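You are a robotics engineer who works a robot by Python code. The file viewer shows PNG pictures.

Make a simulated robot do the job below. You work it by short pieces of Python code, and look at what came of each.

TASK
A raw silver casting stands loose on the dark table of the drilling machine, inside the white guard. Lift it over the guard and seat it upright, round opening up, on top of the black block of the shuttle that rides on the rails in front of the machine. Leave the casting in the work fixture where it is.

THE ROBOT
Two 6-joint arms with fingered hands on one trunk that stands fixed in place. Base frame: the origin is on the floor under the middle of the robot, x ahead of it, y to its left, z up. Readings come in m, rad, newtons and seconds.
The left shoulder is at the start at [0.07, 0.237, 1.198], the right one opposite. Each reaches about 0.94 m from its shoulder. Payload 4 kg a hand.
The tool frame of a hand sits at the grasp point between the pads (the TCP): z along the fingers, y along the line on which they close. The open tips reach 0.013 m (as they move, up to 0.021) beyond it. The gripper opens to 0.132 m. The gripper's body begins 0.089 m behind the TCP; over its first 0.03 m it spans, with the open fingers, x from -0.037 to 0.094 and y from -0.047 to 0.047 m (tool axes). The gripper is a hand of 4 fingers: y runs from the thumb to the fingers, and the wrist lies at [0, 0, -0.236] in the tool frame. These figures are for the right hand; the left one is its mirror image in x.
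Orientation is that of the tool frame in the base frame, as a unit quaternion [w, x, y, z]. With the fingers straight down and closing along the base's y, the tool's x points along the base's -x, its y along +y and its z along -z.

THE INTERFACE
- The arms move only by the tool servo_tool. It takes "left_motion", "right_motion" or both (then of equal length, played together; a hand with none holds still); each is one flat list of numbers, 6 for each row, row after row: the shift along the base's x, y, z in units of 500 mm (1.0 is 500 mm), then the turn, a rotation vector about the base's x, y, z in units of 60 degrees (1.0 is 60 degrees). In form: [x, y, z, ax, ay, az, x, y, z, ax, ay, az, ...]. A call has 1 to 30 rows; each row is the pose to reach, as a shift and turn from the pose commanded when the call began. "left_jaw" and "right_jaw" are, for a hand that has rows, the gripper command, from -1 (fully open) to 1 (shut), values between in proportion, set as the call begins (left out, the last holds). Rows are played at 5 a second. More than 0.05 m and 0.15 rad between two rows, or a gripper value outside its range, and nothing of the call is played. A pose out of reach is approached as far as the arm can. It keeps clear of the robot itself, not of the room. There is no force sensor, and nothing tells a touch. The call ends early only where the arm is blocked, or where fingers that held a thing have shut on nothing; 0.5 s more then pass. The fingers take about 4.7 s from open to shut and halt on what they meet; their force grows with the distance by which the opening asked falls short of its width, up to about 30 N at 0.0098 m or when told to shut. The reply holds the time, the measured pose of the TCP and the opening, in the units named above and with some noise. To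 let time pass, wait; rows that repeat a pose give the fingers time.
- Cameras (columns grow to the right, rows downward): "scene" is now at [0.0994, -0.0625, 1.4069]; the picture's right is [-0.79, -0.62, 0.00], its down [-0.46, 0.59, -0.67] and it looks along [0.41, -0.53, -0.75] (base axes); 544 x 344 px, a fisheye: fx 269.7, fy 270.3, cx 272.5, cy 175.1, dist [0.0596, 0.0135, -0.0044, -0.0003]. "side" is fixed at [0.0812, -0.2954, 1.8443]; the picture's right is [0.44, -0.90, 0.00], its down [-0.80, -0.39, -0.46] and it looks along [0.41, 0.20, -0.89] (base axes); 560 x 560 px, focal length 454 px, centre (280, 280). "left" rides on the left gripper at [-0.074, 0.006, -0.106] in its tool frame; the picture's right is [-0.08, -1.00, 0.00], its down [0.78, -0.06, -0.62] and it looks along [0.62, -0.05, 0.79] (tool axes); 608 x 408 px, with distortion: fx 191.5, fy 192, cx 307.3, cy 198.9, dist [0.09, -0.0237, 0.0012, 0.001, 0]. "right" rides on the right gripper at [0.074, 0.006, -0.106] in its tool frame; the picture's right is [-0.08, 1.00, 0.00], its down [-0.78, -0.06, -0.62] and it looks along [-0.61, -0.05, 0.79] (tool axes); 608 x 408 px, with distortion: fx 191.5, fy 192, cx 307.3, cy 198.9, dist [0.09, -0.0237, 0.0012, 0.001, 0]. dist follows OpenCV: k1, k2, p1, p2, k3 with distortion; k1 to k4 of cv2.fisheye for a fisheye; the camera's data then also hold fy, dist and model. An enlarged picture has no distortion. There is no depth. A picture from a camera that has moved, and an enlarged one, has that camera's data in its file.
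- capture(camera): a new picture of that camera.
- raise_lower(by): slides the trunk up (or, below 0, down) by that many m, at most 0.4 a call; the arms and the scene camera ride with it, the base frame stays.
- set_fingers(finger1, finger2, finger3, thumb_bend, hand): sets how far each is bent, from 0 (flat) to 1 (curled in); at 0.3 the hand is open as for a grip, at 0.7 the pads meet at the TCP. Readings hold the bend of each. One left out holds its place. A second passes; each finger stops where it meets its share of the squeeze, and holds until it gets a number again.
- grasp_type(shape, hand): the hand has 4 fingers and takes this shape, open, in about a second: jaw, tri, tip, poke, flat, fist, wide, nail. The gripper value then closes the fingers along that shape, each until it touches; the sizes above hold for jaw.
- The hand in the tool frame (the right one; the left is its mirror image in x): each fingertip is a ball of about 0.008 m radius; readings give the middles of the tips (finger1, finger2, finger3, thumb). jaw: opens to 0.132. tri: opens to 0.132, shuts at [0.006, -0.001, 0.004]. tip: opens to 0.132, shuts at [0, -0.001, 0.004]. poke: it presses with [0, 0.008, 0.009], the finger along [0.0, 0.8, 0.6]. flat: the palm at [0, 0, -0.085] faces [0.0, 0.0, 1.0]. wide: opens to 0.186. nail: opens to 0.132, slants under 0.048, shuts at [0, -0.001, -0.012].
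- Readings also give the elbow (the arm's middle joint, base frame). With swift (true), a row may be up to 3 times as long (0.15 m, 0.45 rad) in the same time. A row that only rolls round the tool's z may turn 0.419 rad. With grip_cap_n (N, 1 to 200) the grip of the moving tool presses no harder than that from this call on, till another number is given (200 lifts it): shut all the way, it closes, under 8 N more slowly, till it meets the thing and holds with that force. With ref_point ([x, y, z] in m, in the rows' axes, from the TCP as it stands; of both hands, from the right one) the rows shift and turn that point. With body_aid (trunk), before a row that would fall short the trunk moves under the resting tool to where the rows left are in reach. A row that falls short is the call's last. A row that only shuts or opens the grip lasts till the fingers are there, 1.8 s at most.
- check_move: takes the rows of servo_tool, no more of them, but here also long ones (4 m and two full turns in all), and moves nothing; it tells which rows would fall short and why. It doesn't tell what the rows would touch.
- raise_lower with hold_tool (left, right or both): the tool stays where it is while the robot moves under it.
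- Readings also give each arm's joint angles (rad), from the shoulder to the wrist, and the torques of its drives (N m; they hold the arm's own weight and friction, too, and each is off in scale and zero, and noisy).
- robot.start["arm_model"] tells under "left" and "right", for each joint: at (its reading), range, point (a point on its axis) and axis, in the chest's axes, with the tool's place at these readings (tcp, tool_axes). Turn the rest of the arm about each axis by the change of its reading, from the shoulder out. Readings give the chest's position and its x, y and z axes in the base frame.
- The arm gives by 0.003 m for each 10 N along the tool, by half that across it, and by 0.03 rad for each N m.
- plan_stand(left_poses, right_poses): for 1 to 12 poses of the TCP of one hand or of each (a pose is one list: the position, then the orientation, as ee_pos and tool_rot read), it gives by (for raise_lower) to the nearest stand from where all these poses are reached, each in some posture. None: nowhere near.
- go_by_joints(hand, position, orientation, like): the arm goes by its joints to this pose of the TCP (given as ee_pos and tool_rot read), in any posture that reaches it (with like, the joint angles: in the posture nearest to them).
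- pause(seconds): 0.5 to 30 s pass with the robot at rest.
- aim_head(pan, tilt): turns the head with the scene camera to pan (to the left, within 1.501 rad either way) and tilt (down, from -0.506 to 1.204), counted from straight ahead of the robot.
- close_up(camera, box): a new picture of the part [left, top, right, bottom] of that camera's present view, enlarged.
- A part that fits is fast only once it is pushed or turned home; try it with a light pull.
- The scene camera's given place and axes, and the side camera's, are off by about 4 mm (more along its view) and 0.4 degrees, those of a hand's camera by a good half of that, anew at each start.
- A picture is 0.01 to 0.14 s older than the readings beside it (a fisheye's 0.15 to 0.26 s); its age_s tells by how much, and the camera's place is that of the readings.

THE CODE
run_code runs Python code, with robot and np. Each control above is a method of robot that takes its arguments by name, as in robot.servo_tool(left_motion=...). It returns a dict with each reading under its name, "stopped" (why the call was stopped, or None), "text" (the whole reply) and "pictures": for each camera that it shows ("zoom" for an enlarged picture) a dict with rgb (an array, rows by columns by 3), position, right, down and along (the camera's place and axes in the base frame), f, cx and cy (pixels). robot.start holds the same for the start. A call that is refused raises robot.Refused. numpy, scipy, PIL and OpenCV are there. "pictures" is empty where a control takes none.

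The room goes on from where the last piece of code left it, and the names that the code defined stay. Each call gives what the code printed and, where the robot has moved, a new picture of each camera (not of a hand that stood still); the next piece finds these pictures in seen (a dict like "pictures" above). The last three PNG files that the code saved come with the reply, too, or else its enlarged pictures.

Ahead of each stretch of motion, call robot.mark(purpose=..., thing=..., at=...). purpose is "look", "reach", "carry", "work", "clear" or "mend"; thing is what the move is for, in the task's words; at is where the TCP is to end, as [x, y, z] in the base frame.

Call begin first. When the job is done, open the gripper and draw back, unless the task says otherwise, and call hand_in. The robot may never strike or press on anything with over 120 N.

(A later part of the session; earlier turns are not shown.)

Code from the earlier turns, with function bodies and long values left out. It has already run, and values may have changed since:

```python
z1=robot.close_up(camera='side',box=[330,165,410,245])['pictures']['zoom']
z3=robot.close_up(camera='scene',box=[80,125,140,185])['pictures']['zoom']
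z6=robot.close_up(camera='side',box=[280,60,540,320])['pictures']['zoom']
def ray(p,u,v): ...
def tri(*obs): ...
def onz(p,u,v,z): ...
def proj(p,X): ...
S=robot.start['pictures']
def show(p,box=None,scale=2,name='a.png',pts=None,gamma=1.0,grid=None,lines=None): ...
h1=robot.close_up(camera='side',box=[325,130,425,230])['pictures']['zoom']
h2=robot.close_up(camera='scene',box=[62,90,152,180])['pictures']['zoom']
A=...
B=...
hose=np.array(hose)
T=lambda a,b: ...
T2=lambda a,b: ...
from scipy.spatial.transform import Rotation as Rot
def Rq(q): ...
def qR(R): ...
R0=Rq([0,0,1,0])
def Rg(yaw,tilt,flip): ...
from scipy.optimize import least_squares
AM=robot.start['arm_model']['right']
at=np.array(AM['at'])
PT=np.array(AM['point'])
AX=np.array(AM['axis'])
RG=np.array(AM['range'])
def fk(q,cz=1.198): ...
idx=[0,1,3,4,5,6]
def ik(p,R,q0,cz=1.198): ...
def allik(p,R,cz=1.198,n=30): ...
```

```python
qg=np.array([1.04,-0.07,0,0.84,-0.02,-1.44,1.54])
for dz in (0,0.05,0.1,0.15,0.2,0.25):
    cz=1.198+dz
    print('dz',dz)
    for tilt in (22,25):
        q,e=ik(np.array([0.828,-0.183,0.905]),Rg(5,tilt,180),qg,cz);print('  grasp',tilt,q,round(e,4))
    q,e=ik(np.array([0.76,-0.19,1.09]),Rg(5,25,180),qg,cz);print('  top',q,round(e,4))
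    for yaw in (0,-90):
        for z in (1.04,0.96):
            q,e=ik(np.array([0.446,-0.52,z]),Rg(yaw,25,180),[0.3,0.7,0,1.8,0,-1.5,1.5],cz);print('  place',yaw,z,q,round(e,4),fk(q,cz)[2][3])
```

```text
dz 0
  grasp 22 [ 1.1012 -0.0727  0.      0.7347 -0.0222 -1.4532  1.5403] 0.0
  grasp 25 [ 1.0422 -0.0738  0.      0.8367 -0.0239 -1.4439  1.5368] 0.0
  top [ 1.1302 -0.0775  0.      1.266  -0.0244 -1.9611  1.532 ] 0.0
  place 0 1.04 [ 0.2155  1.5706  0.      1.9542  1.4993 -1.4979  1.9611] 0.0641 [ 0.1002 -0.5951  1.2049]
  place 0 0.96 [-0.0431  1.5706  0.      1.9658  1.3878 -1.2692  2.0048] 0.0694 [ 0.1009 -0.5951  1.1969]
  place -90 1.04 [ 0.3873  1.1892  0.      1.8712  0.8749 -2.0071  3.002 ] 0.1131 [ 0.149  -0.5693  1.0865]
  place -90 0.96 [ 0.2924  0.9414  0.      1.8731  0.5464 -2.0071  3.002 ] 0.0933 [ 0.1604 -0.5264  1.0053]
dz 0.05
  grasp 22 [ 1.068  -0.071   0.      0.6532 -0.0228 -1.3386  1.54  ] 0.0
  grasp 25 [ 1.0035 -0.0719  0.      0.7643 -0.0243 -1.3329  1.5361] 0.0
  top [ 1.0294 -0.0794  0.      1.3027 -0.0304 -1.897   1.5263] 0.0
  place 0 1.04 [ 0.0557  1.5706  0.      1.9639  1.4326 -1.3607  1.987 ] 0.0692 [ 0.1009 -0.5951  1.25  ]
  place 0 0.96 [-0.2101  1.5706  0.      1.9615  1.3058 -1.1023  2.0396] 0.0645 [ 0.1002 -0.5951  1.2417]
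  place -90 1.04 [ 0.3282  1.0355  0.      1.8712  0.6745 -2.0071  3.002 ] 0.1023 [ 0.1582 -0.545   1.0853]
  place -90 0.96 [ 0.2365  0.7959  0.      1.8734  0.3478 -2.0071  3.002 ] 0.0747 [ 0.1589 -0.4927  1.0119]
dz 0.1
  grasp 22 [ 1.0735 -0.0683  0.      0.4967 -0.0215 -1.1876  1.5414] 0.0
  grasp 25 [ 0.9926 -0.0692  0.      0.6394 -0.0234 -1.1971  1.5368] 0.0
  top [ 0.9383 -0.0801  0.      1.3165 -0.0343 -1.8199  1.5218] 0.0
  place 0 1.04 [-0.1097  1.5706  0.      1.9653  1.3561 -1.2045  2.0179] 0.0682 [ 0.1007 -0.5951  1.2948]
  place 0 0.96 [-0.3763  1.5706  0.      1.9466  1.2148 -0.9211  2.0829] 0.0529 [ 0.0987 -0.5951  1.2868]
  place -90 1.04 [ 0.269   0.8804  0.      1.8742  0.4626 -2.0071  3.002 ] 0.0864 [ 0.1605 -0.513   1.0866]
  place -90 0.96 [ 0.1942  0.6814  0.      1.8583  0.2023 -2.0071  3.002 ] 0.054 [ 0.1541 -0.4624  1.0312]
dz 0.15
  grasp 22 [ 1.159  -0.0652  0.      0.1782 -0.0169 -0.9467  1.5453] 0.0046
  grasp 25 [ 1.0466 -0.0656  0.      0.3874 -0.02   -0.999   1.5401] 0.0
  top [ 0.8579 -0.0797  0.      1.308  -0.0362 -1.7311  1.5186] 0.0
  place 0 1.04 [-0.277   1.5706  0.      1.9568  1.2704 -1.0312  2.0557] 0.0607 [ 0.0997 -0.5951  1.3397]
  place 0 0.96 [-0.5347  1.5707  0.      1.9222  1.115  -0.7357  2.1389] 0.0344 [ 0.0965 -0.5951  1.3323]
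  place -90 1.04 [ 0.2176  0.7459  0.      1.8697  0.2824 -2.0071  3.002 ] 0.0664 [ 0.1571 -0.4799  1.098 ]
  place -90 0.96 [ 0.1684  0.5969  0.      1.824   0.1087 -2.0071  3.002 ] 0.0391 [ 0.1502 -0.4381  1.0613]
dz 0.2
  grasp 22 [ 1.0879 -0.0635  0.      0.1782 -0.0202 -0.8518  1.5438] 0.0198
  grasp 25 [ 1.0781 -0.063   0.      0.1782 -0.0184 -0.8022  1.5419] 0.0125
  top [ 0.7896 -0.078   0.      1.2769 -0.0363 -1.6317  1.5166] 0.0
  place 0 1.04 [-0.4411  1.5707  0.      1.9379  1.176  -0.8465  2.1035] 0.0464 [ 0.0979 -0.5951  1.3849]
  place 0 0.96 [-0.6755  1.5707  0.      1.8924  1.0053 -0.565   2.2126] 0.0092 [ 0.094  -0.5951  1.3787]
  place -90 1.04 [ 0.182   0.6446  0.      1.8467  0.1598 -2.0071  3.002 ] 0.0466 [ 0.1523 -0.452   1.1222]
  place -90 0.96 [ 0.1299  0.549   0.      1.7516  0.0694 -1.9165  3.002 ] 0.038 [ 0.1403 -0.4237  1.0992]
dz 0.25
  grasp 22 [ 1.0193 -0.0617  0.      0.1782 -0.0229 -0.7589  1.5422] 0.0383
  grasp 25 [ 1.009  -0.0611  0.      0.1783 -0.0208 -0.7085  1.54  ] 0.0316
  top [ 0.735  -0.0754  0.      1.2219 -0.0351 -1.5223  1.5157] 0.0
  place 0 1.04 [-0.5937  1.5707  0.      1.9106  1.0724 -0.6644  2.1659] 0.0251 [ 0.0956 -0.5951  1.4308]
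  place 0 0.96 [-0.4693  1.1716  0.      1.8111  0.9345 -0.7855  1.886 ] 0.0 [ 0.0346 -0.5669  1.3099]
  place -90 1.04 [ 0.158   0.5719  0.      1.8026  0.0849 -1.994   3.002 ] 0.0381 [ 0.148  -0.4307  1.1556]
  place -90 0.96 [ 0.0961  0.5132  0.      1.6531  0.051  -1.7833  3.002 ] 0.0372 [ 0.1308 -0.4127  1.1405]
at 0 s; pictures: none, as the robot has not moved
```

```python
def onx(p,u,v,x):
    o,d=ray(p,u,v);return (o+d*(x-o[0])/d[0]).round(4)
print('guard left',onx(S['side'],212,90,0.68),onx(S['side'],30,28,0.68))
print('guard from hand',onx(S['right'],250,236,0.664),onx(S['right'],0,401,0.664),onx(S['right'],548,222,0.664),onx(S['right'],607,243,0.664))
print('column',onz(z6,128,205,0.85),'loader tips',onz(z6,323,367,0.86),onz(z6,308,404,0.86))
for dz in (0.1,0.15,0.2):
    cz=1.198+dz
    for z in (1.08,1.02,0.95):
        q,e=ik(np.array([0.433,-0.522,z]),Rg(90,25,180),[0.0,1.0,0,1.6,1,-1.5,0.4],cz);print(dz,'place',z,q,round(e,4),fk(q,cz)[2][3])
q1,e=ik(np.array([0.765,-0.189,1.04]),Rg(5,25,180),qg);print(q1,e)
p0=fk(at)[0];p1=fk(q1)[0]
for s in np.linspace(0,1,11):
    p,R,P=fk(at+(q1-at)*s);d=p-p0;u=(p1-p0)/np.linalg.norm(p1-p0)
    print(round(s,1),p,'off',round(np.linalg.norm(d-u*(d@u)),3),'z',R.as_matrix()[:,2],'elbow',P[3],'wrist',P[5])
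a=robot.close_up(camera='scene',box=[0,0,350,220])
```

```text
guard left [0.68   0.1428 1.2275] [0.68   0.5941 1.2219]
guard from hand [ 0.664  -0.6398  0.9602] [ 0.664  -0.8853  1.1958] [ 0.664  -0.0761  0.9584] [ 0.664  -0.032   1.0096]
column [ 0.9741 -0.0502  0.85  ] loader tips [ 0.8326 -0.3601  0.86  ] [ 0.775  -0.3599  0.86  ]
0.1 place 1.08 [-0.0117  1.5706  0.      1.5815  2.0083 -1.5716  0.0048] 0.0077 [ 0.1009 -0.5951  1.2979]
0.1 place 1.02 [-0.1743  1.5706  0.      1.5824  2.0118 -1.4149 -0.0636] 0.0033 [ 0.1004 -0.5951  1.2928]
0.1 place 0.95 [-0.0682  1.2947  0.      1.5392  1.7339 -1.5142 -0.06  ] 0.0 [ 0.0942 -0.5815  1.1987]
0.15 place 1.08 [-0.1474  1.5706  0.      1.582   2.0106 -1.442  -0.0524] 0.0046 [ 0.1006 -0.5951  1.3436]
0.15 place 1.02 [-0.0937  1.3667  0.      1.5598  1.8058 -1.4886 -0.0504] 0.0 [ 0.094  -0.5876  1.2731]
0.15 place 0.95 [-0.0266  1.1455  0.      1.4728  1.5844 -1.5481 -0.1092] 0.0 [ 0.097  -0.5632  1.1997]
0.2 place 1.08 [-0.1124  1.4091  0.      1.5688  1.8482 -1.4697 -0.0495] 0.0 [ 0.0943 -0.5904  1.3375]
0.2 place 1.02 [-0.0416  1.2018  0.      1.502   1.641  -1.5381 -0.0861] 0.0 [ 0.0956 -0.571   1.2679]
0.2 place 0.95 [ 0.0098  1.0178  0.      1.3834  1.4546 -1.5581 -0.1818] 0.0 [ 0.1028 -0.5417  1.2104]
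[ 1.0417 -0.08    0.      1.2755 -0.0303 -1.8822  1.528 ] 3.040511685845806e-12
0.0 [ 0.4371 -0.5022  1.1277] off 0.0 z [ 0.0004 -0.     -1.    ] elbow [ 0.0971 -0.5446  1.3823] wrist [ 0.437  -0.5022  1.3641]
0.1 [ 0.5273 -0.4664  1.1474] off 0.051 z [ 0.4235  0.3425 -0.8387] elbow [ 0.0869 -0.5771  1.3135] wrist [ 0.4271 -0.5474  1.3456]
0.2 [ 0.6025 -0.4599  1.213 ] off 0.14 z [ 0.744   0.5093 -0.4325] elbow [ 0.0922 -0.5933  1.24  ] wrist [ 0.4266 -0.5803  1.3152]
0.3 [ 0.6509 -0.4955  1.2869] off 0.235 z [0.901  0.432  0.0394] elbow [ 0.113  -0.5925  1.168 ] wrist [ 0.4379 -0.5976  1.2776]
0.4 [ 0.6775 -0.5624  1.3294] off 0.306 z [0.9118 0.1454 0.3839] elbow [ 0.1476 -0.5748  1.1032] wrist [ 0.4619 -0.5968  1.2386]
0.5 [ 0.6979 -0.6302  1.3171] off 0.341 z [ 0.849  -0.2288  0.4763] elbow [ 0.1926 -0.5409  1.0508] wrist [ 0.4972 -0.5761  1.2045]
0.6 [ 0.7266 -0.6615  1.2531] off 0.346 z [ 0.788  -0.5349  0.305 ] elbow [ 0.2434 -0.4926  1.0145] wrist [ 0.5403 -0.535   1.181 ]
0.7 [ 0.7651 -0.6279  1.1632] off 0.324 z [ 0.7586 -0.6503 -0.0399] elbow [ 0.2945 -0.432   0.9965] wrist [ 0.5857 -0.4741  1.1727]
0.8 [ 0.7991 -0.5226  1.0824] off 0.265 z [ 0.7291 -0.5385 -0.4224] elbow [ 0.3401 -0.3621  0.9968] wrist [ 0.6267 -0.3954  1.1823]
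0.9 [ 0.8053 -0.3641  1.0381] off 0.156 z [ 0.6328 -0.2637 -0.728 ] elbow [ 0.3747 -0.2863  1.0141] wrist [ 0.6557 -0.3018  1.2102]
1.0 [ 0.765 -0.189  1.04 ] off 0.0 z [ 0.421   0.0368 -0.9063] elbow [ 0.3939 -0.208   1.045 ] wrist [ 0.6655 -0.1977  1.2543]
at 0 s; pictures: 040_zoom.png
```

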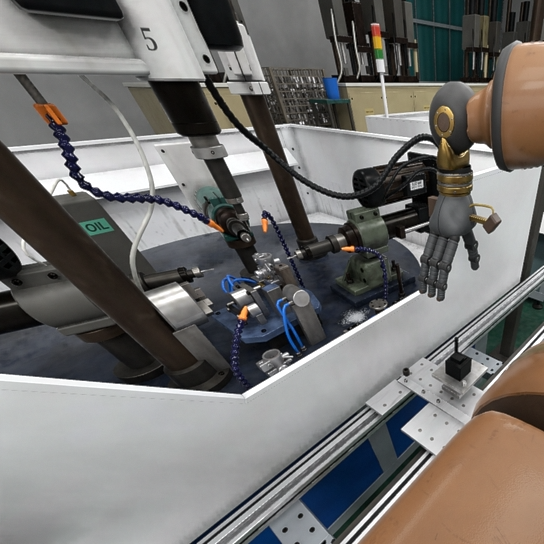

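```python
from scipy.spatial.transform import Slerp
def rows_from(p0,Ra,poses):
    out=[]
    for p,R in poses:
        out+=list((np.array(p)-p0)/0.5)+list((R*Ra.inv()).as_rotvec()/np.radians(60))
    return [float(x) for x in out]
def line(p0,Ra,p1,Rb,n,ease=True):
    sl=Slerp([0,1],Rot.concatenate([Ra,Rb]));out=[]
    for k in range(1,n+1):
        s=k/n
        if ease: s=0.5*s+0.5*(3*s*s-2*s**3)
        out.append((np.array(p0)+(np.array(p1)-p0)*s,sl(min(s,1.0))))
    return out
P0=np.array(robot.start['right_ee_pos']);Ra=Rq(robot.start['right_tool_rot'])
poses=[fk(at+(q1-at)*s)[:2] for s in np.linspace(0,1,31)[1:]]
try:
    print(robot.check_move(right_motion=rows_from(P0,Ra,poses))['text'])
except robot.Refused as e: print('ref',e)
try:
    print(robot.check_move(right_motion=rows_from(P0,Ra,line(P0,Ra,[0.765,-0.189,1.04],Rg(5,25,180),28,False)))['text'])
except robot.Refused as e: print('ref',e)
for tgt,yaw,tilt in [([0.72,-0.27,1.10],5,45),([0.74,-0.25,1.09],5,40),([0.70,-0.35,1.11],5,55)]:
    q2,e=ik(np.array(tgt),Rg(yaw,tilt,180),qg);print(q2,e)
    p1=fk(q2)[0];u=(p1-p0)/np.linalg.norm(p1-p0)
    print(max(np.linalg.norm((fk(at+(q2-at)*s)[0]-p0)-u*((fk(at+(q2-at)*s)[0]-p0)@u)) for s in np.linspace(0,1,21)))
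```

```text
right hand would fall short: row 8, 21, 29 (row 8: the arm can't take that pose from this posture; short by 0.031 m and 0.175 rad; another posture of the arm reaches the last pose; with body_aid the robot looks for a place from which the rows are in reach)
right fingertips at the last pose, as now bent (base frame): [[0.793, -0.261, 1.045], [0.772, -0.263, 1.035], [0.751, -0.265, 1.025], [0.758, -0.114, 1.036]]
right hand would fall short: row 11, 12, 13, 14, 15, 16, 17, 18, 19, 20, 21, 22, 23, 24, 25, 26, 27, 28 (row 11: joint 2 at its end (1 is at the shoulder); short by 0.007 m and 0.035 rad; another posture of the arm reaches the last pose; with body_aid the robot looks for a place from which the rows are in reach)
right fingertips at the last pose, as now bent (base frame): [[0.793, -0.261, 1.045], [0.772, -0.263, 1.035], [0.751, -0.265, 1.025], [0.758, -0.114, 1.036]]
[ 0.8463  0.15    0.      1.7733  0.219  -1.8315  1.5567] 3.077981784532203e-11
0.2895970453246625
[ 0.9149  0.0722  0.      1.6344  0.1319 -1.8523  1.5249] 1.2538581341195475e-13
0.3073739152465264
[ 0.7008  0.4867  0.      1.8977  0.5405 -1.5936  1.6735] 1.3723233761263391e-14
0.25674095435042704
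at 0 s; pictures: scene, side
```

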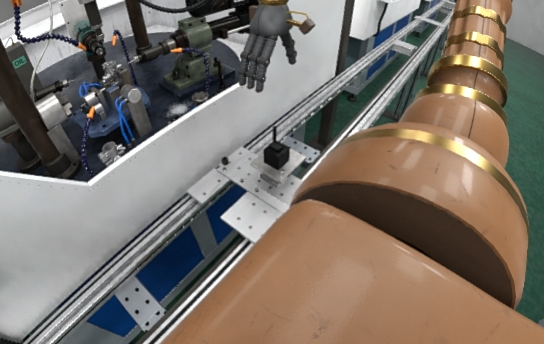

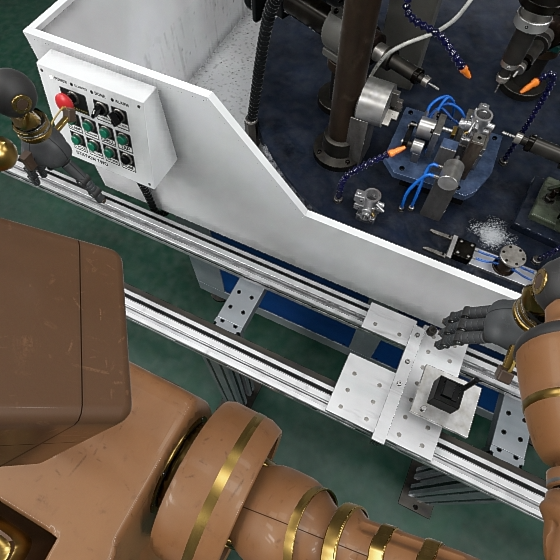

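```python
tgt=[0.745,-0.215,1.085];Rt=Rg(5,33,180)
q2,e=ik(np.array(tgt),Rt,qg);print(q2,e)
robot.mark(purpose='reach',thing='raw silver casting',at=tgt)
try:
    r=robot.go_by_joints(hand='right',position=tgt,orientation=qR(Rt),like=[float(x) for x in q2]);print(r['text'])
except robot.Refused as ex: print('refused',ex)
```

```text
[ 0.9926 -0.0254  0.      1.5054  0.026  -1.9235  1.5168] 1.442804263327438e-08
refused it found no way there; nothing moved
at 0 s; pictures: scene, side
```

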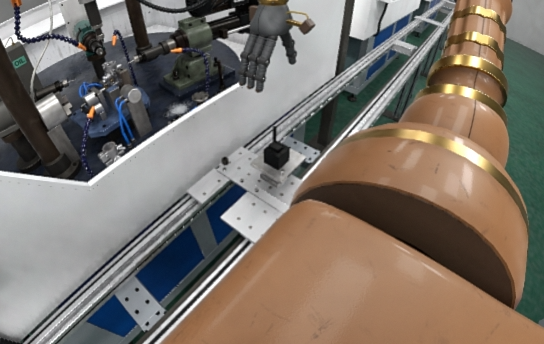

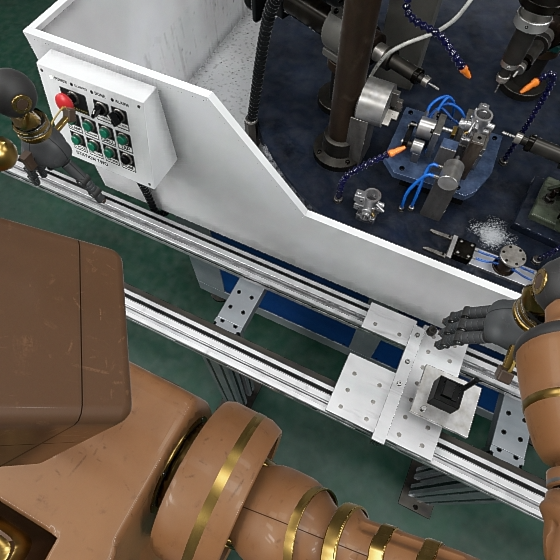

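```python
from scipy.optimize import minimize
qpre,_=ik(np.array([0.765,-0.189,1.04]),Rg(5,25,180),qg)
def pathpts(qa,qb,n=15): return np.array([fk(qa+(qb-qa)*s)[0] for s in np.linspace(0,1,n)])
def dev(P):
    u=P[-1]-P[0];L=np.linalg.norm(u);u=u/L;d=P-P[0];t=np.clip(d@u,0,L)
    return np.linalg.norm(d-np.outer(t,u),axis=1).max()
def cost(x):
    q=np.zeros(7);q[idx]=x
    P=pathpts(at,q,11);Q=pathpts(q,qpre,7)
    L=np.linalg.norm(np.diff(P,axis=0),axis=1).sum()+np.linalg.norm(np.diff(Q,axis=0),axis=1).sum()
    return L+20*max(0,dev(P)-0.15)+20*max(0,min(P[0,2],P[-1,2])-0.02-P[:,2].min())+20*max(0,1.08-P[:,2].min())+20*max(0,1.035-Q[:,2].min())+0.05*(np.linalg.norm(q-at)+np.linalg.norm(q-qpre))
best=None
for x0 in ([0.3,0.9,2.0,0.5,-0.8,1.6],[0.2,0.6,1.8,-0.3,-0.6,1.6]):
    s=minimize(cost,x0,method='Powell',bounds=[(-0.5,1.2),(0,1.1),(1.0,2.2),(-1.5,1.5),(-1.8,-0.5),(0.5,2.6)],options={'maxfev':700})
    q=np.zeros(7);q[idx]=s.x;print(q,s.fun,dev(pathpts(at,q)))
    if best is None or s.fun<best[1]: best=(q,s.fun)
qv=best[0]
for qa,qb in ((at,qv),(qv,qpre)):
  for s in np.linspace(0,1,9):
    p,R,P=fk(qa+(qb-qa)*s);print(round(s,2),p,'z',R.as_matrix()[:,2],'elbow',P[3],'wrist',P[5])
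```

```text
[ 0.4146  0.1455  0.      2.0002  0.4155 -0.7913  1.6042] 0.9969166839575746 0.1285719903302331
[ 0.5748  0.0113  0.      1.6392 -0.8113 -0.5931  1.6131] 0.9444725824699353 0.08368500962592439
0.0 [ 0.4371 -0.5022  1.1277] z [ 0.0004 -0.     -1.    ] elbow [ 0.0971 -0.5446  1.3823] wrist [ 0.437  -0.5022  1.3641]
0.12 [ 0.5073 -0.4648  1.1065] z [ 0.318   0.3222 -0.8917] elbow [ 0.092  -0.5816  1.2981] wrist [ 0.4321 -0.5409  1.3172]
0.25 [ 0.5745 -0.4309  1.1192] z [ 0.5827  0.5458 -0.6021] elbow [ 0.0998 -0.595   1.2079] wrist [ 0.4368 -0.5599  1.2615]
0.38 [ 0.6314 -0.4125  1.1518] z [ 0.7609  0.6109 -0.2186] elbow [ 0.1201 -0.584   1.1193] wrist [ 0.4515 -0.5569  1.2035]
0.5 [ 0.6761 -0.4115  1.1856] z [0.8495 0.5059 0.1501] elbow [ 0.151  -0.5493  1.0399] wrist [ 0.4753 -0.5311  1.1501]
0.62 [ 0.7115 -0.4196  1.2041] z [0.8725 0.2699 0.4072] elbow [ 0.1887 -0.4932  0.9759] wrist [ 0.5052 -0.4834  1.1078]
0.75 [ 0.742  -0.4209  1.1993] z [ 0.8684 -0.0199  0.4954] elbow [ 0.2283 -0.4196  0.9322] wrist [ 0.5367 -0.4162  1.0822]
0.88 [ 0.7704 -0.398   1.174 ] z [ 0.8706 -0.2721  0.4098] elbow [ 0.2642 -0.3335  0.9115] wrist [ 0.5646 -0.3336  1.0771]
1.0 [ 0.7937 -0.3375  1.1401] z [ 0.8918 -0.4091  0.1934] elbow [ 0.2908 -0.2407  0.9145] wrist [ 0.5829 -0.2408  1.0944]
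0.0 [ 0.7937 -0.3375  1.1401] z [ 0.8918 -0.4091  0.1934] elbow [ 0.2908 -0.2407  0.9145] wrist [ 0.5829 -0.2408  1.0944]
0.12 [ 0.8079 -0.3426  1.1197] z [ 0.8932 -0.4483  0.0346] elbow [ 0.307  -0.2366  0.9279] wrist [ 0.5967 -0.2366  1.1115]
0.25 [ 0.8183 -0.3386  1.098 ] z [ 0.8827 -0.4505 -0.1334] elbow [ 0.3223 -0.2326  0.9422] wrist [ 0.6096 -0.2321  1.1296]
0.38 [ 0.8242 -0.326   1.0772] z [ 0.8569 -0.418  -0.3017] elbow [ 0.3368 -0.2285  0.9574] wrist [ 0.6217 -0.2272  1.1485]
0.5 [ 0.8248 -0.3059  1.0591] z [ 0.8127 -0.3552 -0.4619] elbow [ 0.3503 -0.2244  0.9735] wrist [ 0.6327 -0.222   1.1683]
0.62 [ 0.8193 -0.28    1.0453] z [ 0.7476 -0.2692 -0.6071] elbow [ 0.3628 -0.2203  0.9904] wrist [ 0.6426 -0.2164  1.1888]
0.75 [ 0.8075 -0.2504  1.037 ] z [ 0.6603 -0.1687 -0.7318] elbow [ 0.3743 -0.2162  1.008 ] wrist [ 0.6514 -0.2105  1.21  ]
0.88 [ 0.7893 -0.2192  1.0351] z [ 0.5509 -0.0633 -0.8322] elbow [ 0.3846 -0.2121  1.0262] wrist [ 0.659  -0.2043  1.2318]
1.0 [ 0.765 -0.189  1.04 ] z [ 0.421   0.0368 -0.9063] elbow [ 0.3939 -0.208   1.045 ] wrist [ 0.6655 -0.1977  1.2543]
at 0 s; pictures: none, as the robot has not moved
```

```python
print('shuttle plate corner',tri((S['side'],327,408),(S['scene'],221,217)), 'rail near',onz(S['side'],200,330,0.77),onz(S['side'],200,345,0.77))
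for x in ([0.65,0.25,1.72,0.0,-1.0,1.6],[0.65,0.2,1.65,-0.2,-0.9,1.6],[0.6,0.3,1.7,0.0,-0.9,1.6],[0.7,0.1,1.62,-0.1,-1.1,1.6],[0.62,0.2,1.72,0.1,-1.0,1.6]):
    q=np.zeros(7);q[idx]=x;P=pathpts(at,q,31);p,R,J=fk(q)
    print(x,'dev',round(dev(P),3),'minz',P[:,2].min().round(3),'end',p,R.as_matrix()[:,2],'elbow min',min(fk(at+(q-at)*s)[2][3][2] for s in np.linspace(0,1,21)).round(3),'wrist',J[5])
```

```text
shuttle plate corner (array([ 0.3208, -0.2628,  0.9516]), [0.0521, 0.0521]) rail near [0.3603 0.0643 0.77  ] [0.3262 0.0442 0.77  ]
[0.65, 0.25, 1.72, 0.0, -1.0, 1.6] dev 0.18 minz 1.12 end [ 0.794  -0.3644  1.1207] [ 0.9658 -0.1861 -0.1806] elbow min 0.941 wrist [ 0.5657 -0.3205  1.1634]
[0.65, 0.2, 1.65, -0.2, -0.9, 1.6] dev 0.166 minz 1.113 end [ 0.8067 -0.3784  1.1131] [ 0.9477 -0.2949 -0.1221] elbow min 0.937 wrist [ 0.5826 -0.3087  1.142 ]
[0.6, 0.3, 1.7, 0.0, -0.9, 1.6] dev 0.172 minz 1.103 end [ 0.7935 -0.3875  1.1032] [ 0.9679 -0.206  -0.1441] elbow min 0.933 wrist [ 0.5647 -0.3388  1.1373]
[0.7, 0.1, 1.62, -0.1, -1.1, 1.6] dev 0.209 minz 1.078 end [ 0.814  -0.3152  1.0775] [ 0.9276 -0.1748 -0.3301] elbow min 0.941 wrist [ 0.5947 -0.2739  1.1556]
[0.62, 0.2, 1.72, 0.1, -1.0, 1.6] dev 0.188 minz 1.092 end [ 0.7963 -0.3196  1.0918] [ 0.9716 -0.0663 -0.227 ] elbow min 0.931 wrist [ 0.5666 -0.304   1.1455]
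at 0 s; pictures: none, as the robot has not moved
```

```python
qv=np.array([0.62,0.15,0,1.74,-0.2,-0.85,1.6]);pv,Rv,J=fk(qv);P=pathpts(at,qv,31)
print(pv,dev(P),P[:,2].min())
robot.mark(purpose='reach',thing='raw silver casting',at=[0.775,-0.188,1.02])
try:
    r=robot.go_by_joints(hand='right',position=[float(x) for x in pv],orientation=qR(Rv),like=[float(x) for x in qv]);print(r['text'])
except robot.Refused as ex: print('refused',ex)
```

```text
[ 0.7934 -0.3429  1.1421] 0.14296759113103255 1.1163824918113208
refused it found no way there; nothing moved
at 0 s; pictures: scene, side
```

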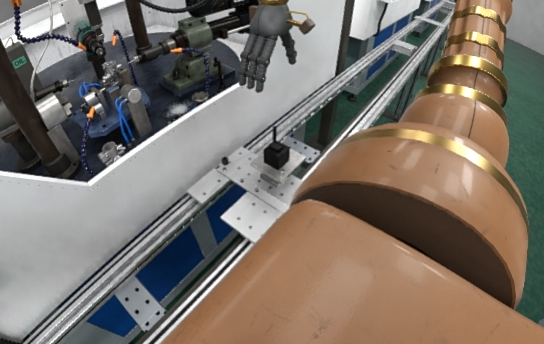

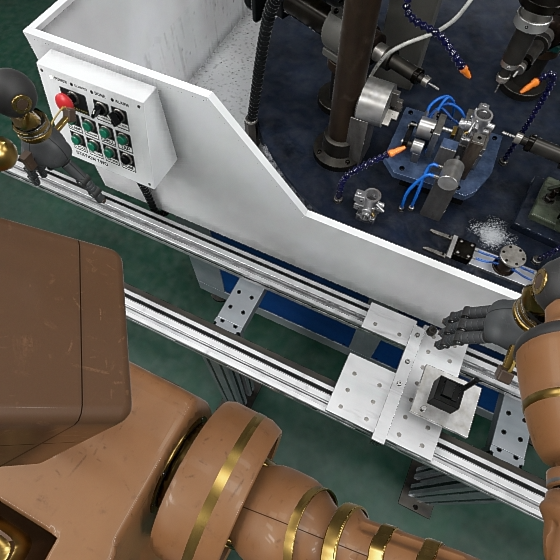

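```python
def chk(poses,p0=None,R=None):
    try: t=robot.check_move(right_motion=rows_from(P0 if p0 is None else p0,Ra if R is None else R,poses))['text']
    except robot.Refused as e: t='ref '+str(e)
    return t.split('\n')[0]
print(chk([fk(at+(qv-at)*s)[:2] for s in np.linspace(0,1,31)[1:]]))
print(chk([fk(at+(qv-at)*s)[:2] for s in np.linspace(0,1,21)[1:]]))
print(chk([fk(at+(qv-at)*s)[:2] for s in np.linspace(0,0.5,31)[1:]]))
print(chk([fk(at+(qv-at)*s)[:2] for s in np.linspace(0,1,13)[1:]]))
print(chk(line(P0,Ra,pv,Rv,30,False)))
print(robot.plan_stand(right_poses=[list(map(float,pv))+qR(Rv)])['text'])
```

```text
right hand would fall short: row 9, 30 (row 9: the arm can't take that pose from this posture; short by 0.009 m and 0.07 rad; another posture of the arm reaches the last pose; with body_aid the robot looks for a place from which the rows are in reach)
right hand would fall short: row 6, 20 (row 6: the arm can't take that pose from this posture; short by 0.03 m and 0.209 rad; another posture of the arm reaches the last pose; with body_aid the robot looks for a place from which the rows are in reach)
every row is in reach
right hand would fall short: row 3, 4, 12 (row 3: the arm can't take that pose from this posture; short by 0.007 m and 0.052 rad; another posture of the arm reaches the last pose; with body_aid the robot looks for a place from which the rows are in reach)
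right hand would fall short: row 5, 6, 7, 8, 9, 10, 11, 12, 13, 14, 15, 16, 17, 18, 19, 20, 21, 22, 23, 24, 25, 26, 27, 28, 29, 30 (row 5: joint 2 at its end (1 is at the shoulder); short by 0.009 m and 0.07 rad; another posture of the arm reaches the last pose; with body_aid the robot looks for a place from which the rows are in reach)
by: 0.0
at 0 s; pictures: scene, side
```

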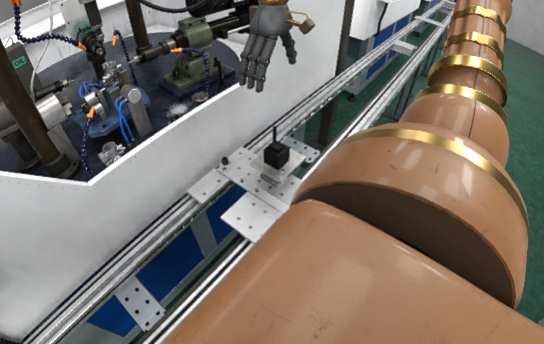

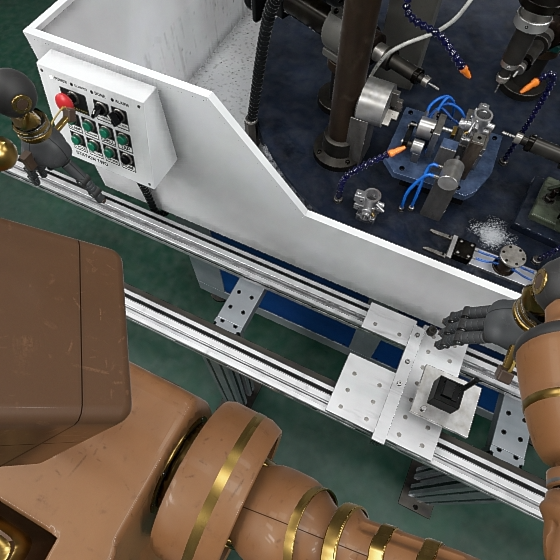

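```python
s1=list(np.linspace(0,0.5,31)[1:])
fine=[0.08,0.16]+[s for s in s1 if 0.2<=s<=0.37]
def P_(qa,qb,ss): return [fk(qa+(qb-qa)*s)[:2] for s in ss]
print(len(fine))
print(chk(P_(at,qv,fine+[0.45,0.55,0.65,0.75,0.85,0.92,1.0])))
print(chk(P_(at,qv,fine+[0.45,0.55,0.65,0.75,0.85,0.92])))
qgr,_=ik(np.array([0.828,-0.183,0.905]),Rg(5,25,180),qg)
print(chk(P_(at,qv,fine+[0.45,0.55,0.65,0.75,0.85,0.92,1.0])+P_(qv,qpre,[.2,.4,.6,.8,1])+P_(qpre,qgr,[.33,.66,1])))
qm=at+(qv-at)*0.8
print(chk(P_(at,qv,fine+[0.45,0.55,0.65,0.75,0.8])+P_(qm,qpre,[.15,.3,.45,.6,.75,.9,1])+P_(qpre,qgr,[.33,.66,1])))
```

```text
13
right hand would fall short: row 8, 9, 20 (row 8: the arm can't take that pose from this posture; short by 0.01 m and 0.07 rad; another posture of the arm reaches the last pose; with body_aid the robot looks for a place from which the rows are in reach)
right hand would fall short: row 8, 9 (row 8: the arm can't take that pose from this posture; short by 0.01 m and 0.07 rad; another posture of the arm reaches the last pose; with body_aid the robot looks for a place from which the rows are in reach)
right hand would fall short: row 8, 9, 20, 21, 22, 23, 24, 25, 26, 27, 28 (row 8: the arm can't take that pose from this posture; short by 0.01 m and 0.07 rad; another posture of the arm reaches the last pose; with body_aid the robot looks for a place from which the rows are in reach)
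right hand would fall short: row 8, 9, 21, 24 (row 8: the arm can't take that pose from this posture; short by 0.01 m and 0.07 rad; another posture of the arm reaches the last pose; with body_aid the robot looks for a place from which the rows are in reach)
at 0 s; pictures: scene, side
```

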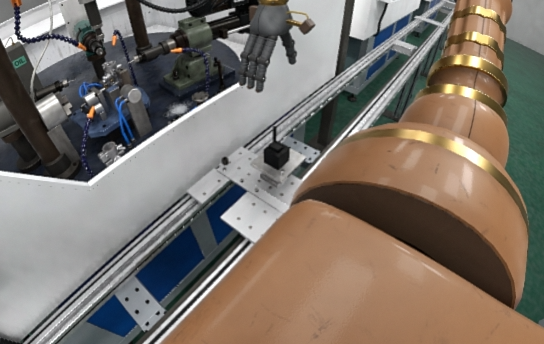

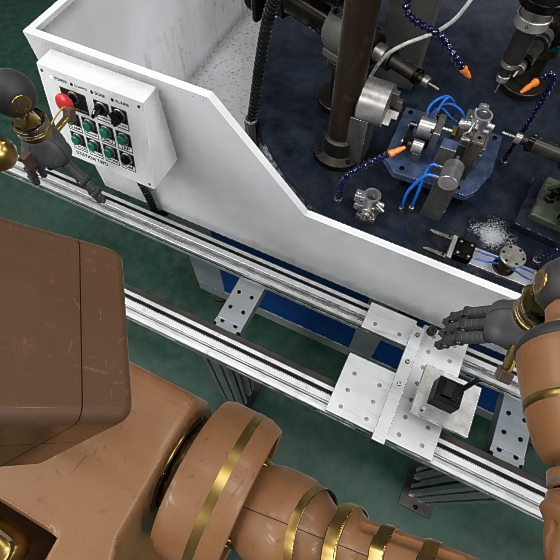

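```python
C=[[0.6,0.45,1.75,-0.1,-0.75,1.6],[0.5,0.5,1.85,0.1,-0.7,1.6],[0.45,0.7,1.85,0.0,-0.55,1.6],[0.35,0.7,2.0,0.3,-0.55,1.6],[0.35,0.9,1.9,0.2,-0.5,1.6],[0.2,0.9,2.0,0.6,-0.5,1.6],[0.3,1.1,1.9,0.8,-0.5,1.6],[0.1,0.6,2.2,0.3,-0.5,1.6]]
for x in C:
    q=np.zeros(7);q[idx]=x;P=pathpts(at,q,31);p,R,J=fk(q)
    d2=np.linalg.norm(P-np.linspace(P[0],P[-1],31),axis=1).max()
    print(x,'dev',round(dev(P),3),round(d2,3),'minz',P[:,2].min().round(3),'end',p,R.as_matrix()[:,2],'elbow',J[3],'wrist',J[5])
```

```text
[0.6, 0.45, 1.75, -0.1, -0.75, 1.6] dev 0.128 0.141 minz 1.12 end [ 0.769  -0.4492  1.1887] [ 0.9502 -0.2949  0.1004] elbow [ 0.2777 -0.3926  0.9496] wrist [ 0.5444 -0.3795  1.165 ]
[0.5, 0.5, 1.85, 0.1, -0.7, 1.6] dev 0.125 0.138 minz 1.118 end [ 0.7496 -0.4104  1.1714] [ 0.9856 -0.138   0.0981] elbow [ 0.2479 -0.4085  0.9373] wrist [ 0.5167 -0.3778  1.1483]
[0.45, 0.7, 1.85, 0.0, -0.55, 1.6] dev 0.113 0.135 minz 1.119 end [ 0.7253 -0.467   1.2114] [ 0.9566 -0.1724  0.2351] elbow [ 0.2171 -0.4676  0.9651] wrist [ 0.4992 -0.4263  1.1559]
[0.35, 0.7, 2.0, 0.3, -0.55, 1.6] dev 0.103 0.134 minz 1.114 end [ 0.6997 -0.3815  1.185 ] [0.9835 0.0541 0.1725] elbow [ 0.1931 -0.4676  0.9515] wrist [ 0.4672 -0.3943  1.1443]
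[0.35, 0.9, 1.9, 0.2, -0.5, 1.6] dev 0.126 0.145 minz 1.119 end [ 0.7036 -0.4699  1.2022] [ 0.9826 -0.0669  0.173 ] elbow [ 0.1755 -0.5174  0.9998] wrist [ 0.4713 -0.4541  1.1613]
[0.2, 0.9, 2.0, 0.6, -0.5, 1.6] dev 0.133 0.151 minz 1.114 end [ 0.6805 -0.3876  1.1167] [ 0.9849  0.1724 -0.0131] elbow [ 0.1446 -0.5174  0.9862] wrist [ 0.4477 -0.4284  1.1198]
[0.3, 1.1, 1.9, 0.8, -0.5, 1.6] dev 0.149 0.17 minz 1.122 end [ 0.6896 -0.454   1.1789] [ 0.9915  0.1271 -0.0293] elbow [ 0.1476 -0.5561  1.0522] wrist [ 0.4552 -0.4841  1.1859]
[0.1, 0.6, 2.2, 0.3, -0.5, 1.6] dev 0.085 0.129 minz 1.095 end [ 0.6383 -0.2927  1.1136] [0.9701 0.1994 0.1384] elbow [ 0.1304 -0.439   0.9071] wrist [ 0.4089 -0.3398  1.0809]
at 0 s; pictures: none, as the robot has not moved
```

```python
for k in (1,3,4,6):
    q=np.zeros(7);q[idx]=C[k];p,R,J=fk(q)
    robot.mark(purpose='reach',thing='raw silver casting',at=[float(x) for x in p])
    try:
        r=robot.go_by_joints(hand='right',position=[float(x) for x in p],orientation=qR(R),like=[float(x) for x in q]);print(k,r['text']);qv,pv,Rv=q,p,R;break
    except robot.Refused as ex: print(k,'refused',ex)
```

```text
1 refused it found no way there; nothing moved
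3 refused it found no way there; nothing moved
4 refused it found no way there; nothing moved
6 t: 6.2
left_ee_pos: [0.4358, 0.3694, 1.0804]
left_tool_rot: [0.0, 0.0, 1.0, -0.001]
left_width: 0.1317
left_shape: jaw
left_bend: [0.3, 0.3, 0.3, 0.3]
left_fingertips: [[-0.0236, 0.0739, 0.0052], [0.0006, 0.0741, 0.0048], [0.0228, 0.074, 0.0057], [-0.0002, -0.0759, 0.0034]]
left_joint angles: [-0.147, 2.48, 0.0, 2.087, 2.354, -1.033, 1.932]
left_joint torques: [9.72, 9.79, 0.01, -6.06, 0.01, 0.03, 0.04]
left_elbow: [0.1416, 0.4581, 1.4727]
right_ee_pos: [0.6913, -0.4555, 1.1785]
right_tool_rot: [0.075, 0.697, 0.168, 0.693]
right_width: 0.132
right_shape: jaw
right_bend: [0.3, 0.3, 0.3, 0.3]
right_fingertips: [[0.0226, 0.0746, 0.0053], [0.0004, 0.0749, 0.0055], [-0.0225, 0.0737, 0.0049], [0.0, -0.0747, 0.0041]]
right_joint angles: [-0.367, 2.042, 0.0, 1.899, 2.328, 0.506, 0.853]
right_joint torques: [11.82, 14.16, 2.01, -2.5, -0.26, 0.69, 0.28]
right_elbow: [0.1588, -0.5591, 1.3404]
trunk travel left (down, up): [-0.681, 0.259]
chest position: [-0.0001, 0.0005, 1.1981]
chest axes: [[1.0, -0.0001, -0.0003], [0.0001, 1.0, 0.0001], [0.0003, -0.0001, 1.0]]
head pan, tilt: [-0.906, 0.841]
at 6 s; pictures: scene, right, side
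```

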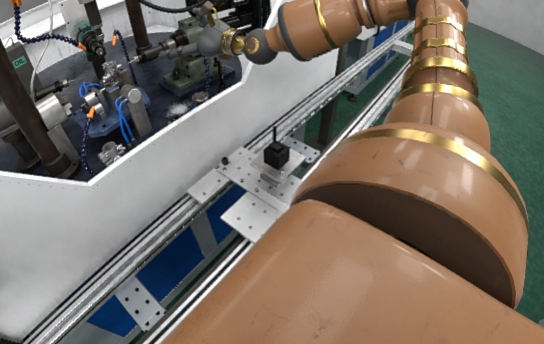

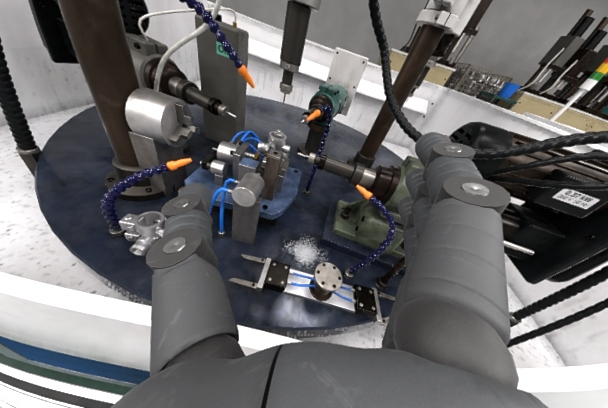

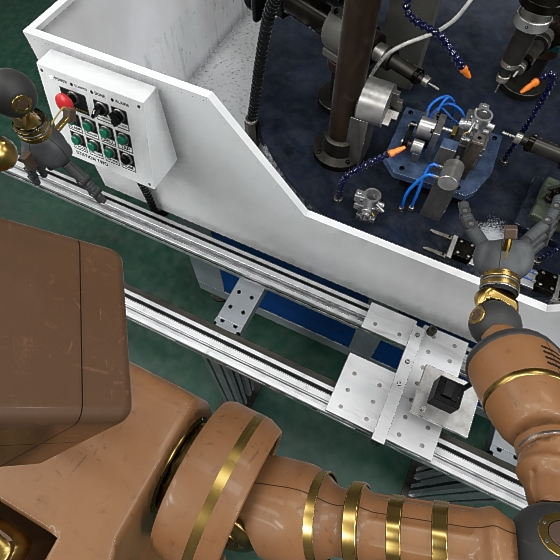

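```python
V1=dict(seen)
qc=np.array(r['right_joint angles']);print(fk(qc)[0])
P=pathpts(at,qc,31);print('accepted dev',dev(P),P[:,2].min())
for k in (1,3,4,6):
    q=np.zeros(7);q[idx]=C[k];p,R,J=fk(q)
    for s in allik(p,R,n=20):
        P=pathpts(at,s,31);print(k,s,round(dev(P),3),P[:,2].min().round(3))
P0=np.array(pv);Ra=Rv
print(chk(line(P0,Ra,[0.765,-0.189,1.04],Rg(5,25,180),20,False)))
print(chk(line(P0,Ra,P0+[0,-0.1,0],Ra,20,False)))
zz=robot.close_up(camera='right',box=[95,185,185,275])['pictures']['zoom']
```

```text
[ 0.6897 -0.4534  1.1786]
accepted dev 0.23728389216808188 1.1224329728934925
1 [ 0.5   0.5   0.    1.85  0.1  -0.7   1.6 ] 0.125 1.118
3 [ 0.3497  0.6999  0.      2.     -2.8419  0.5498 -1.5414] 0.122 1.059
3 [ 0.35  0.7   0.    2.    0.3  -0.55  1.6 ] 0.103 1.114
4 [ 0.35  0.9   0.    1.9   0.2  -0.5   1.6 ] 0.126 1.119
6 [ 0.2995  1.1002  0.      1.9002 -2.3422  0.4997 -1.5409] 0.079 1.091
6 [ 0.3  1.1  0.   1.9  0.8 -0.5  1.6] 0.149 1.122
6 [-0.3648  2.0411  0.      1.9     2.3375  0.5048  0.8418] 0.238 1.122
right hand would fall short: row 7, 8, 9, 10, 11, 12, 13, 14, 15, 16, 17, 18, 19, 20 (row 7: joint 2, 4 at its end (1 is at the shoulder); short by 0.009 m and 0.035 rad; another posture of the arm reaches the last pose; with body_aid the robot looks for a place from which the rows are in reach)
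every row is in reach
at 6 s; pictures: scene, side, 067_zoom.png
```

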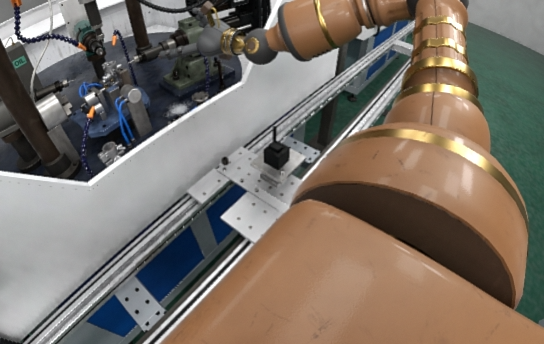

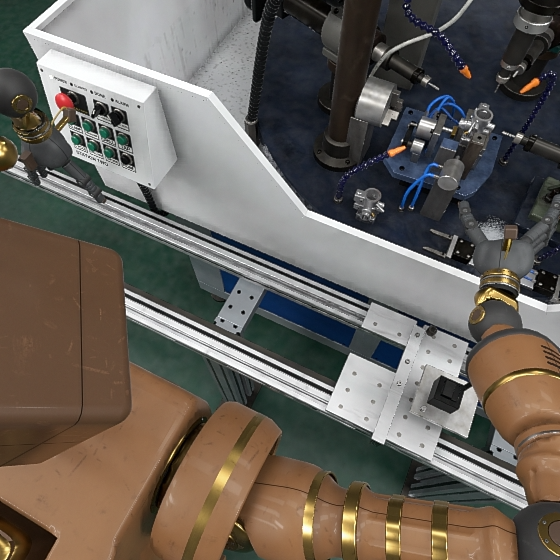

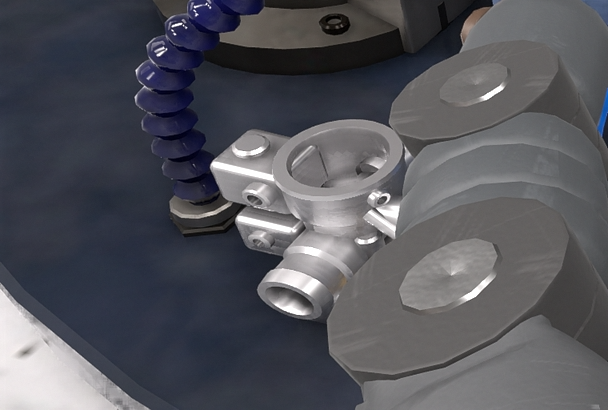

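```python
qc,e=ik(P0,Ra,qc);print(qc,e)
qe=np.array([0.75,0.45,0,1.75,0.5,-1.2,1.6])
for s in np.linspace(0,1,11):
    q=qc+(qe-qc)*s;p,R,J=fk(q);print(round(s,1),q,p,R.as_matrix()[:,2],J[5])
sc=(qc[1]-np.pi/2)/(qc[1]-qe[1])
for dl in (-0.008,-0.005,-0.003,-0.002,-0.001,0,0.001,0.002,0.004):
    poses=[]
    for s in np.linspace(0,1,31)[1:]:
        p,R,J=fk(qc+(qe-qc)*s)
        poses.append((p+np.array([0,-dl,0])*np.exp(-((s-sc)/0.15)**2),R))
    print(dl,chk(poses)[:230])
```

```text
[-0.3648  2.0411  0.      1.9     2.3375  0.5048  0.8418] 7.722611972845147e-09
0.0 [-0.3648  2.0411  0.      1.9     2.3375  0.5048  0.8418] [ 0.6896 -0.454   1.1789] [ 0.9915  0.1271 -0.0293] [ 0.4552 -0.4841  1.1859]
0.1 [-0.2533  1.882   0.      1.885   2.1537  0.3343  0.9176] [ 0.6771 -0.4588  1.1853] [ 0.9799  0.1983 -0.0221] [ 0.4455 -0.5057  1.1905]
0.2 [-0.1419  1.7229  0.      1.87    1.97    0.1639  0.9935] [ 0.6678 -0.4617  1.1842] [ 0.9679  0.2503 -0.0232] [ 0.439  -0.521   1.1897]
0.3 [-0.0304  1.5638  0.      1.855   1.7862 -0.0066  1.0693] [ 0.664  -0.4627  1.1773] [ 0.9589  0.2818 -0.0335] [ 0.4374 -0.5293  1.1852]
0.4 [ 0.0811  1.4047  0.      1.84    1.6025 -0.1771  1.1451] [ 0.667  -0.4611  1.1669] [ 0.9548  0.2926 -0.0521] [ 0.4413 -0.5303  1.1793]
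0.5 [ 0.1926  1.2456  0.      1.825   1.4187 -0.3476  1.2209] [ 0.677  -0.4564  1.1558] [ 0.9556  0.2843 -0.0778] [ 0.4511 -0.5236  1.1742]
0.6 [ 0.3041  1.0865  0.      1.81    1.235  -0.5181  1.2967] [ 0.6929 -0.4478  1.1467] [ 0.9595  0.2595 -0.1093] [ 0.4661 -0.5091  1.1726]
0.7 [ 0.4156  0.9273  0.      1.795   1.0512 -0.6886  1.3725] [ 0.713  -0.4345  1.142 ] [ 0.964   0.2221 -0.1459] [ 0.4851 -0.4871  1.1765]
0.8 [ 0.527   0.7682  0.      1.78    0.8675 -0.859   1.4484] [ 0.7345 -0.4159  1.1434] [ 0.9662  0.1766 -0.1876] [ 0.5061 -0.4577  1.1878]
0.9 [ 0.6385  0.6091  0.      1.765   0.6837 -1.0295  1.5242] [ 0.7545 -0.3914  1.1521] [ 0.9636  0.1278 -0.2347] [ 0.5267 -0.4216  1.2076]
1.0 [ 0.75  0.45  0.    1.75  0.5  -1.2   1.6 ] [ 0.7697 -0.3605  1.1684] [ 0.9545  0.0803 -0.2873] [ 0.544  -0.3795  1.2363]
-0.008 right hand would fall short: row 28, 29, 30 (row 28: joint 2 at its end (1 is at the shoulder); short by 0.006 m and 0.017 rad; another posture of the arm reaches the last pose; with body_aid the robot looks for a place from which
-0.005 every row is in reach
-0.003 every row is in reach
-0.002 every row is in reach
-0.001 every row is in reach
0 every row is in reach
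0.001 every row is in reach
0.002 every row is in reach
0.004 every row is in reach
at 6 s; pictures: scene, side
```

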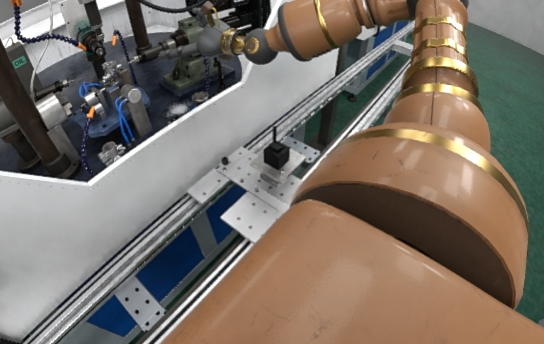

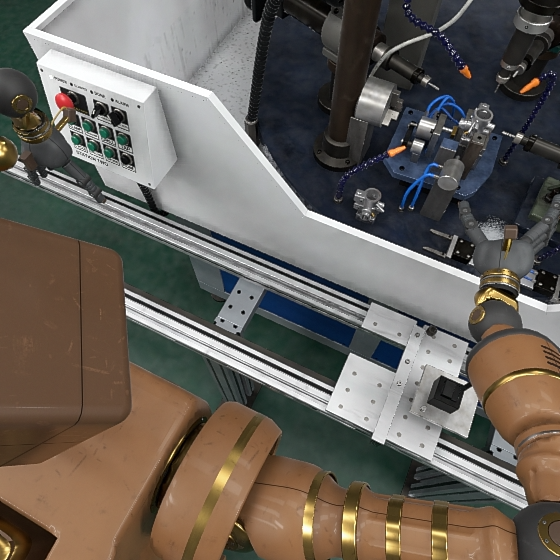

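```python
print('rim 3 views',tri((z1,299,210),(z3,281,222),(zz,338,158)))
RG_=Rg(5,25,180);G=np.array([0.828,-0.183,0.905]);zt=RG_.as_matrix()[:,2]
PRE=G-0.10*zt
qpre,_=ik(PRE,RG_,qg)
leg1=[fk(qc+(qe-qc)*s)[:2] for s in np.linspace(0,0.6,16)[1:]]
qm=qc+(qe-qc)*0.6
qctl=np.array([0.95,0.0,0,1.70,0.1,-1.55,1.6])
def bez(a,b,c,s): return (1-s)**2*a+2*s*(1-s)*b+s*s*c
leg2=[fk(bez(qm,qctl,qpre,s))[:2] for s in np.linspace(0,1,21)[1:]]
for (p,R),(pp,Rp) in zip(leg2,[leg1[-1]]+leg2): print(p,R.as_matrix()[:,2],round(np.linalg.norm(p-pp),3),round((R*Rp.inv()).magnitude(),3))
print(chk(leg1+leg2[1::2]+[(G,RG_)]))
for t in (18,20,22): print(t,chk(leg1+leg2[1::2]+[(G,Rg(5,t,180))]))
```

```text
rim 3 views (array([ 0.8249, -0.1935,  0.9154]), [0.004, 0.0054, 0.009])
[ 0.7057 -0.4389  1.1383] [ 0.9616  0.2407 -0.1321] 0.018 0.035
[ 0.7192 -0.4287  1.1312] [ 0.9626  0.2196 -0.1586] 0.018 0.04
[ 0.7329 -0.4173  1.1253] [ 0.9619  0.1977 -0.1888] 0.019 0.045
[ 0.7462 -0.4046  1.1202] [ 0.9587  0.1765 -0.2228] 0.019 0.049
[ 0.7587 -0.3907  1.1159] [ 0.9526  0.157  -0.2606] 0.019 0.052
[ 0.7699 -0.3757  1.112 ] [ 0.9431  0.14   -0.3017] 0.019 0.054
[ 0.7797 -0.3598  1.1083] [ 0.9299  0.1256 -0.3457] 0.019 0.056
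[ 0.788  -0.3431  1.1046] [ 0.9129  0.1141 -0.3919] 0.019 0.057
[ 0.7947 -0.3259  1.1007] [ 0.8919  0.105  -0.4398] 0.019 0.058
[ 0.7997 -0.3085  1.0964] [ 0.867   0.0981 -0.4885] 0.019 0.059
[ 0.8033 -0.2912  1.0915] [ 0.8381  0.0927 -0.5375] 0.018 0.06
[ 0.8054 -0.2744  1.0859] [ 0.8053  0.0882 -0.5862] 0.018 0.06
[ 0.8062 -0.2583  1.0794] [ 0.7688  0.0841 -0.6339] 0.017 0.061
[ 0.8058 -0.2432  1.0718] [ 0.7287  0.0798 -0.6802] 0.017 0.062
[ 0.8044 -0.2293  1.063 ] [ 0.6851  0.0749 -0.7246] 0.016 0.062
[ 0.8021 -0.217   1.0528] [ 0.6382  0.0691 -0.7668] 0.016 0.063
[ 0.7991 -0.2064  1.0411] [ 0.5882  0.0623 -0.8063] 0.016 0.064
[ 0.7953 -0.1977  1.0278] [ 0.5353  0.0545 -0.8429] 0.016 0.065
[ 0.791  -0.1911  1.0126] [ 0.4795  0.0459 -0.8763] 0.017 0.066
[ 0.7859 -0.1867  0.9956] [ 0.421   0.0368 -0.9063] 0.018 0.067
every row is in reach
18 every row is in reach
20 every row is in reach
22 every row is in reach
at 6 s; pictures: scene, side
```

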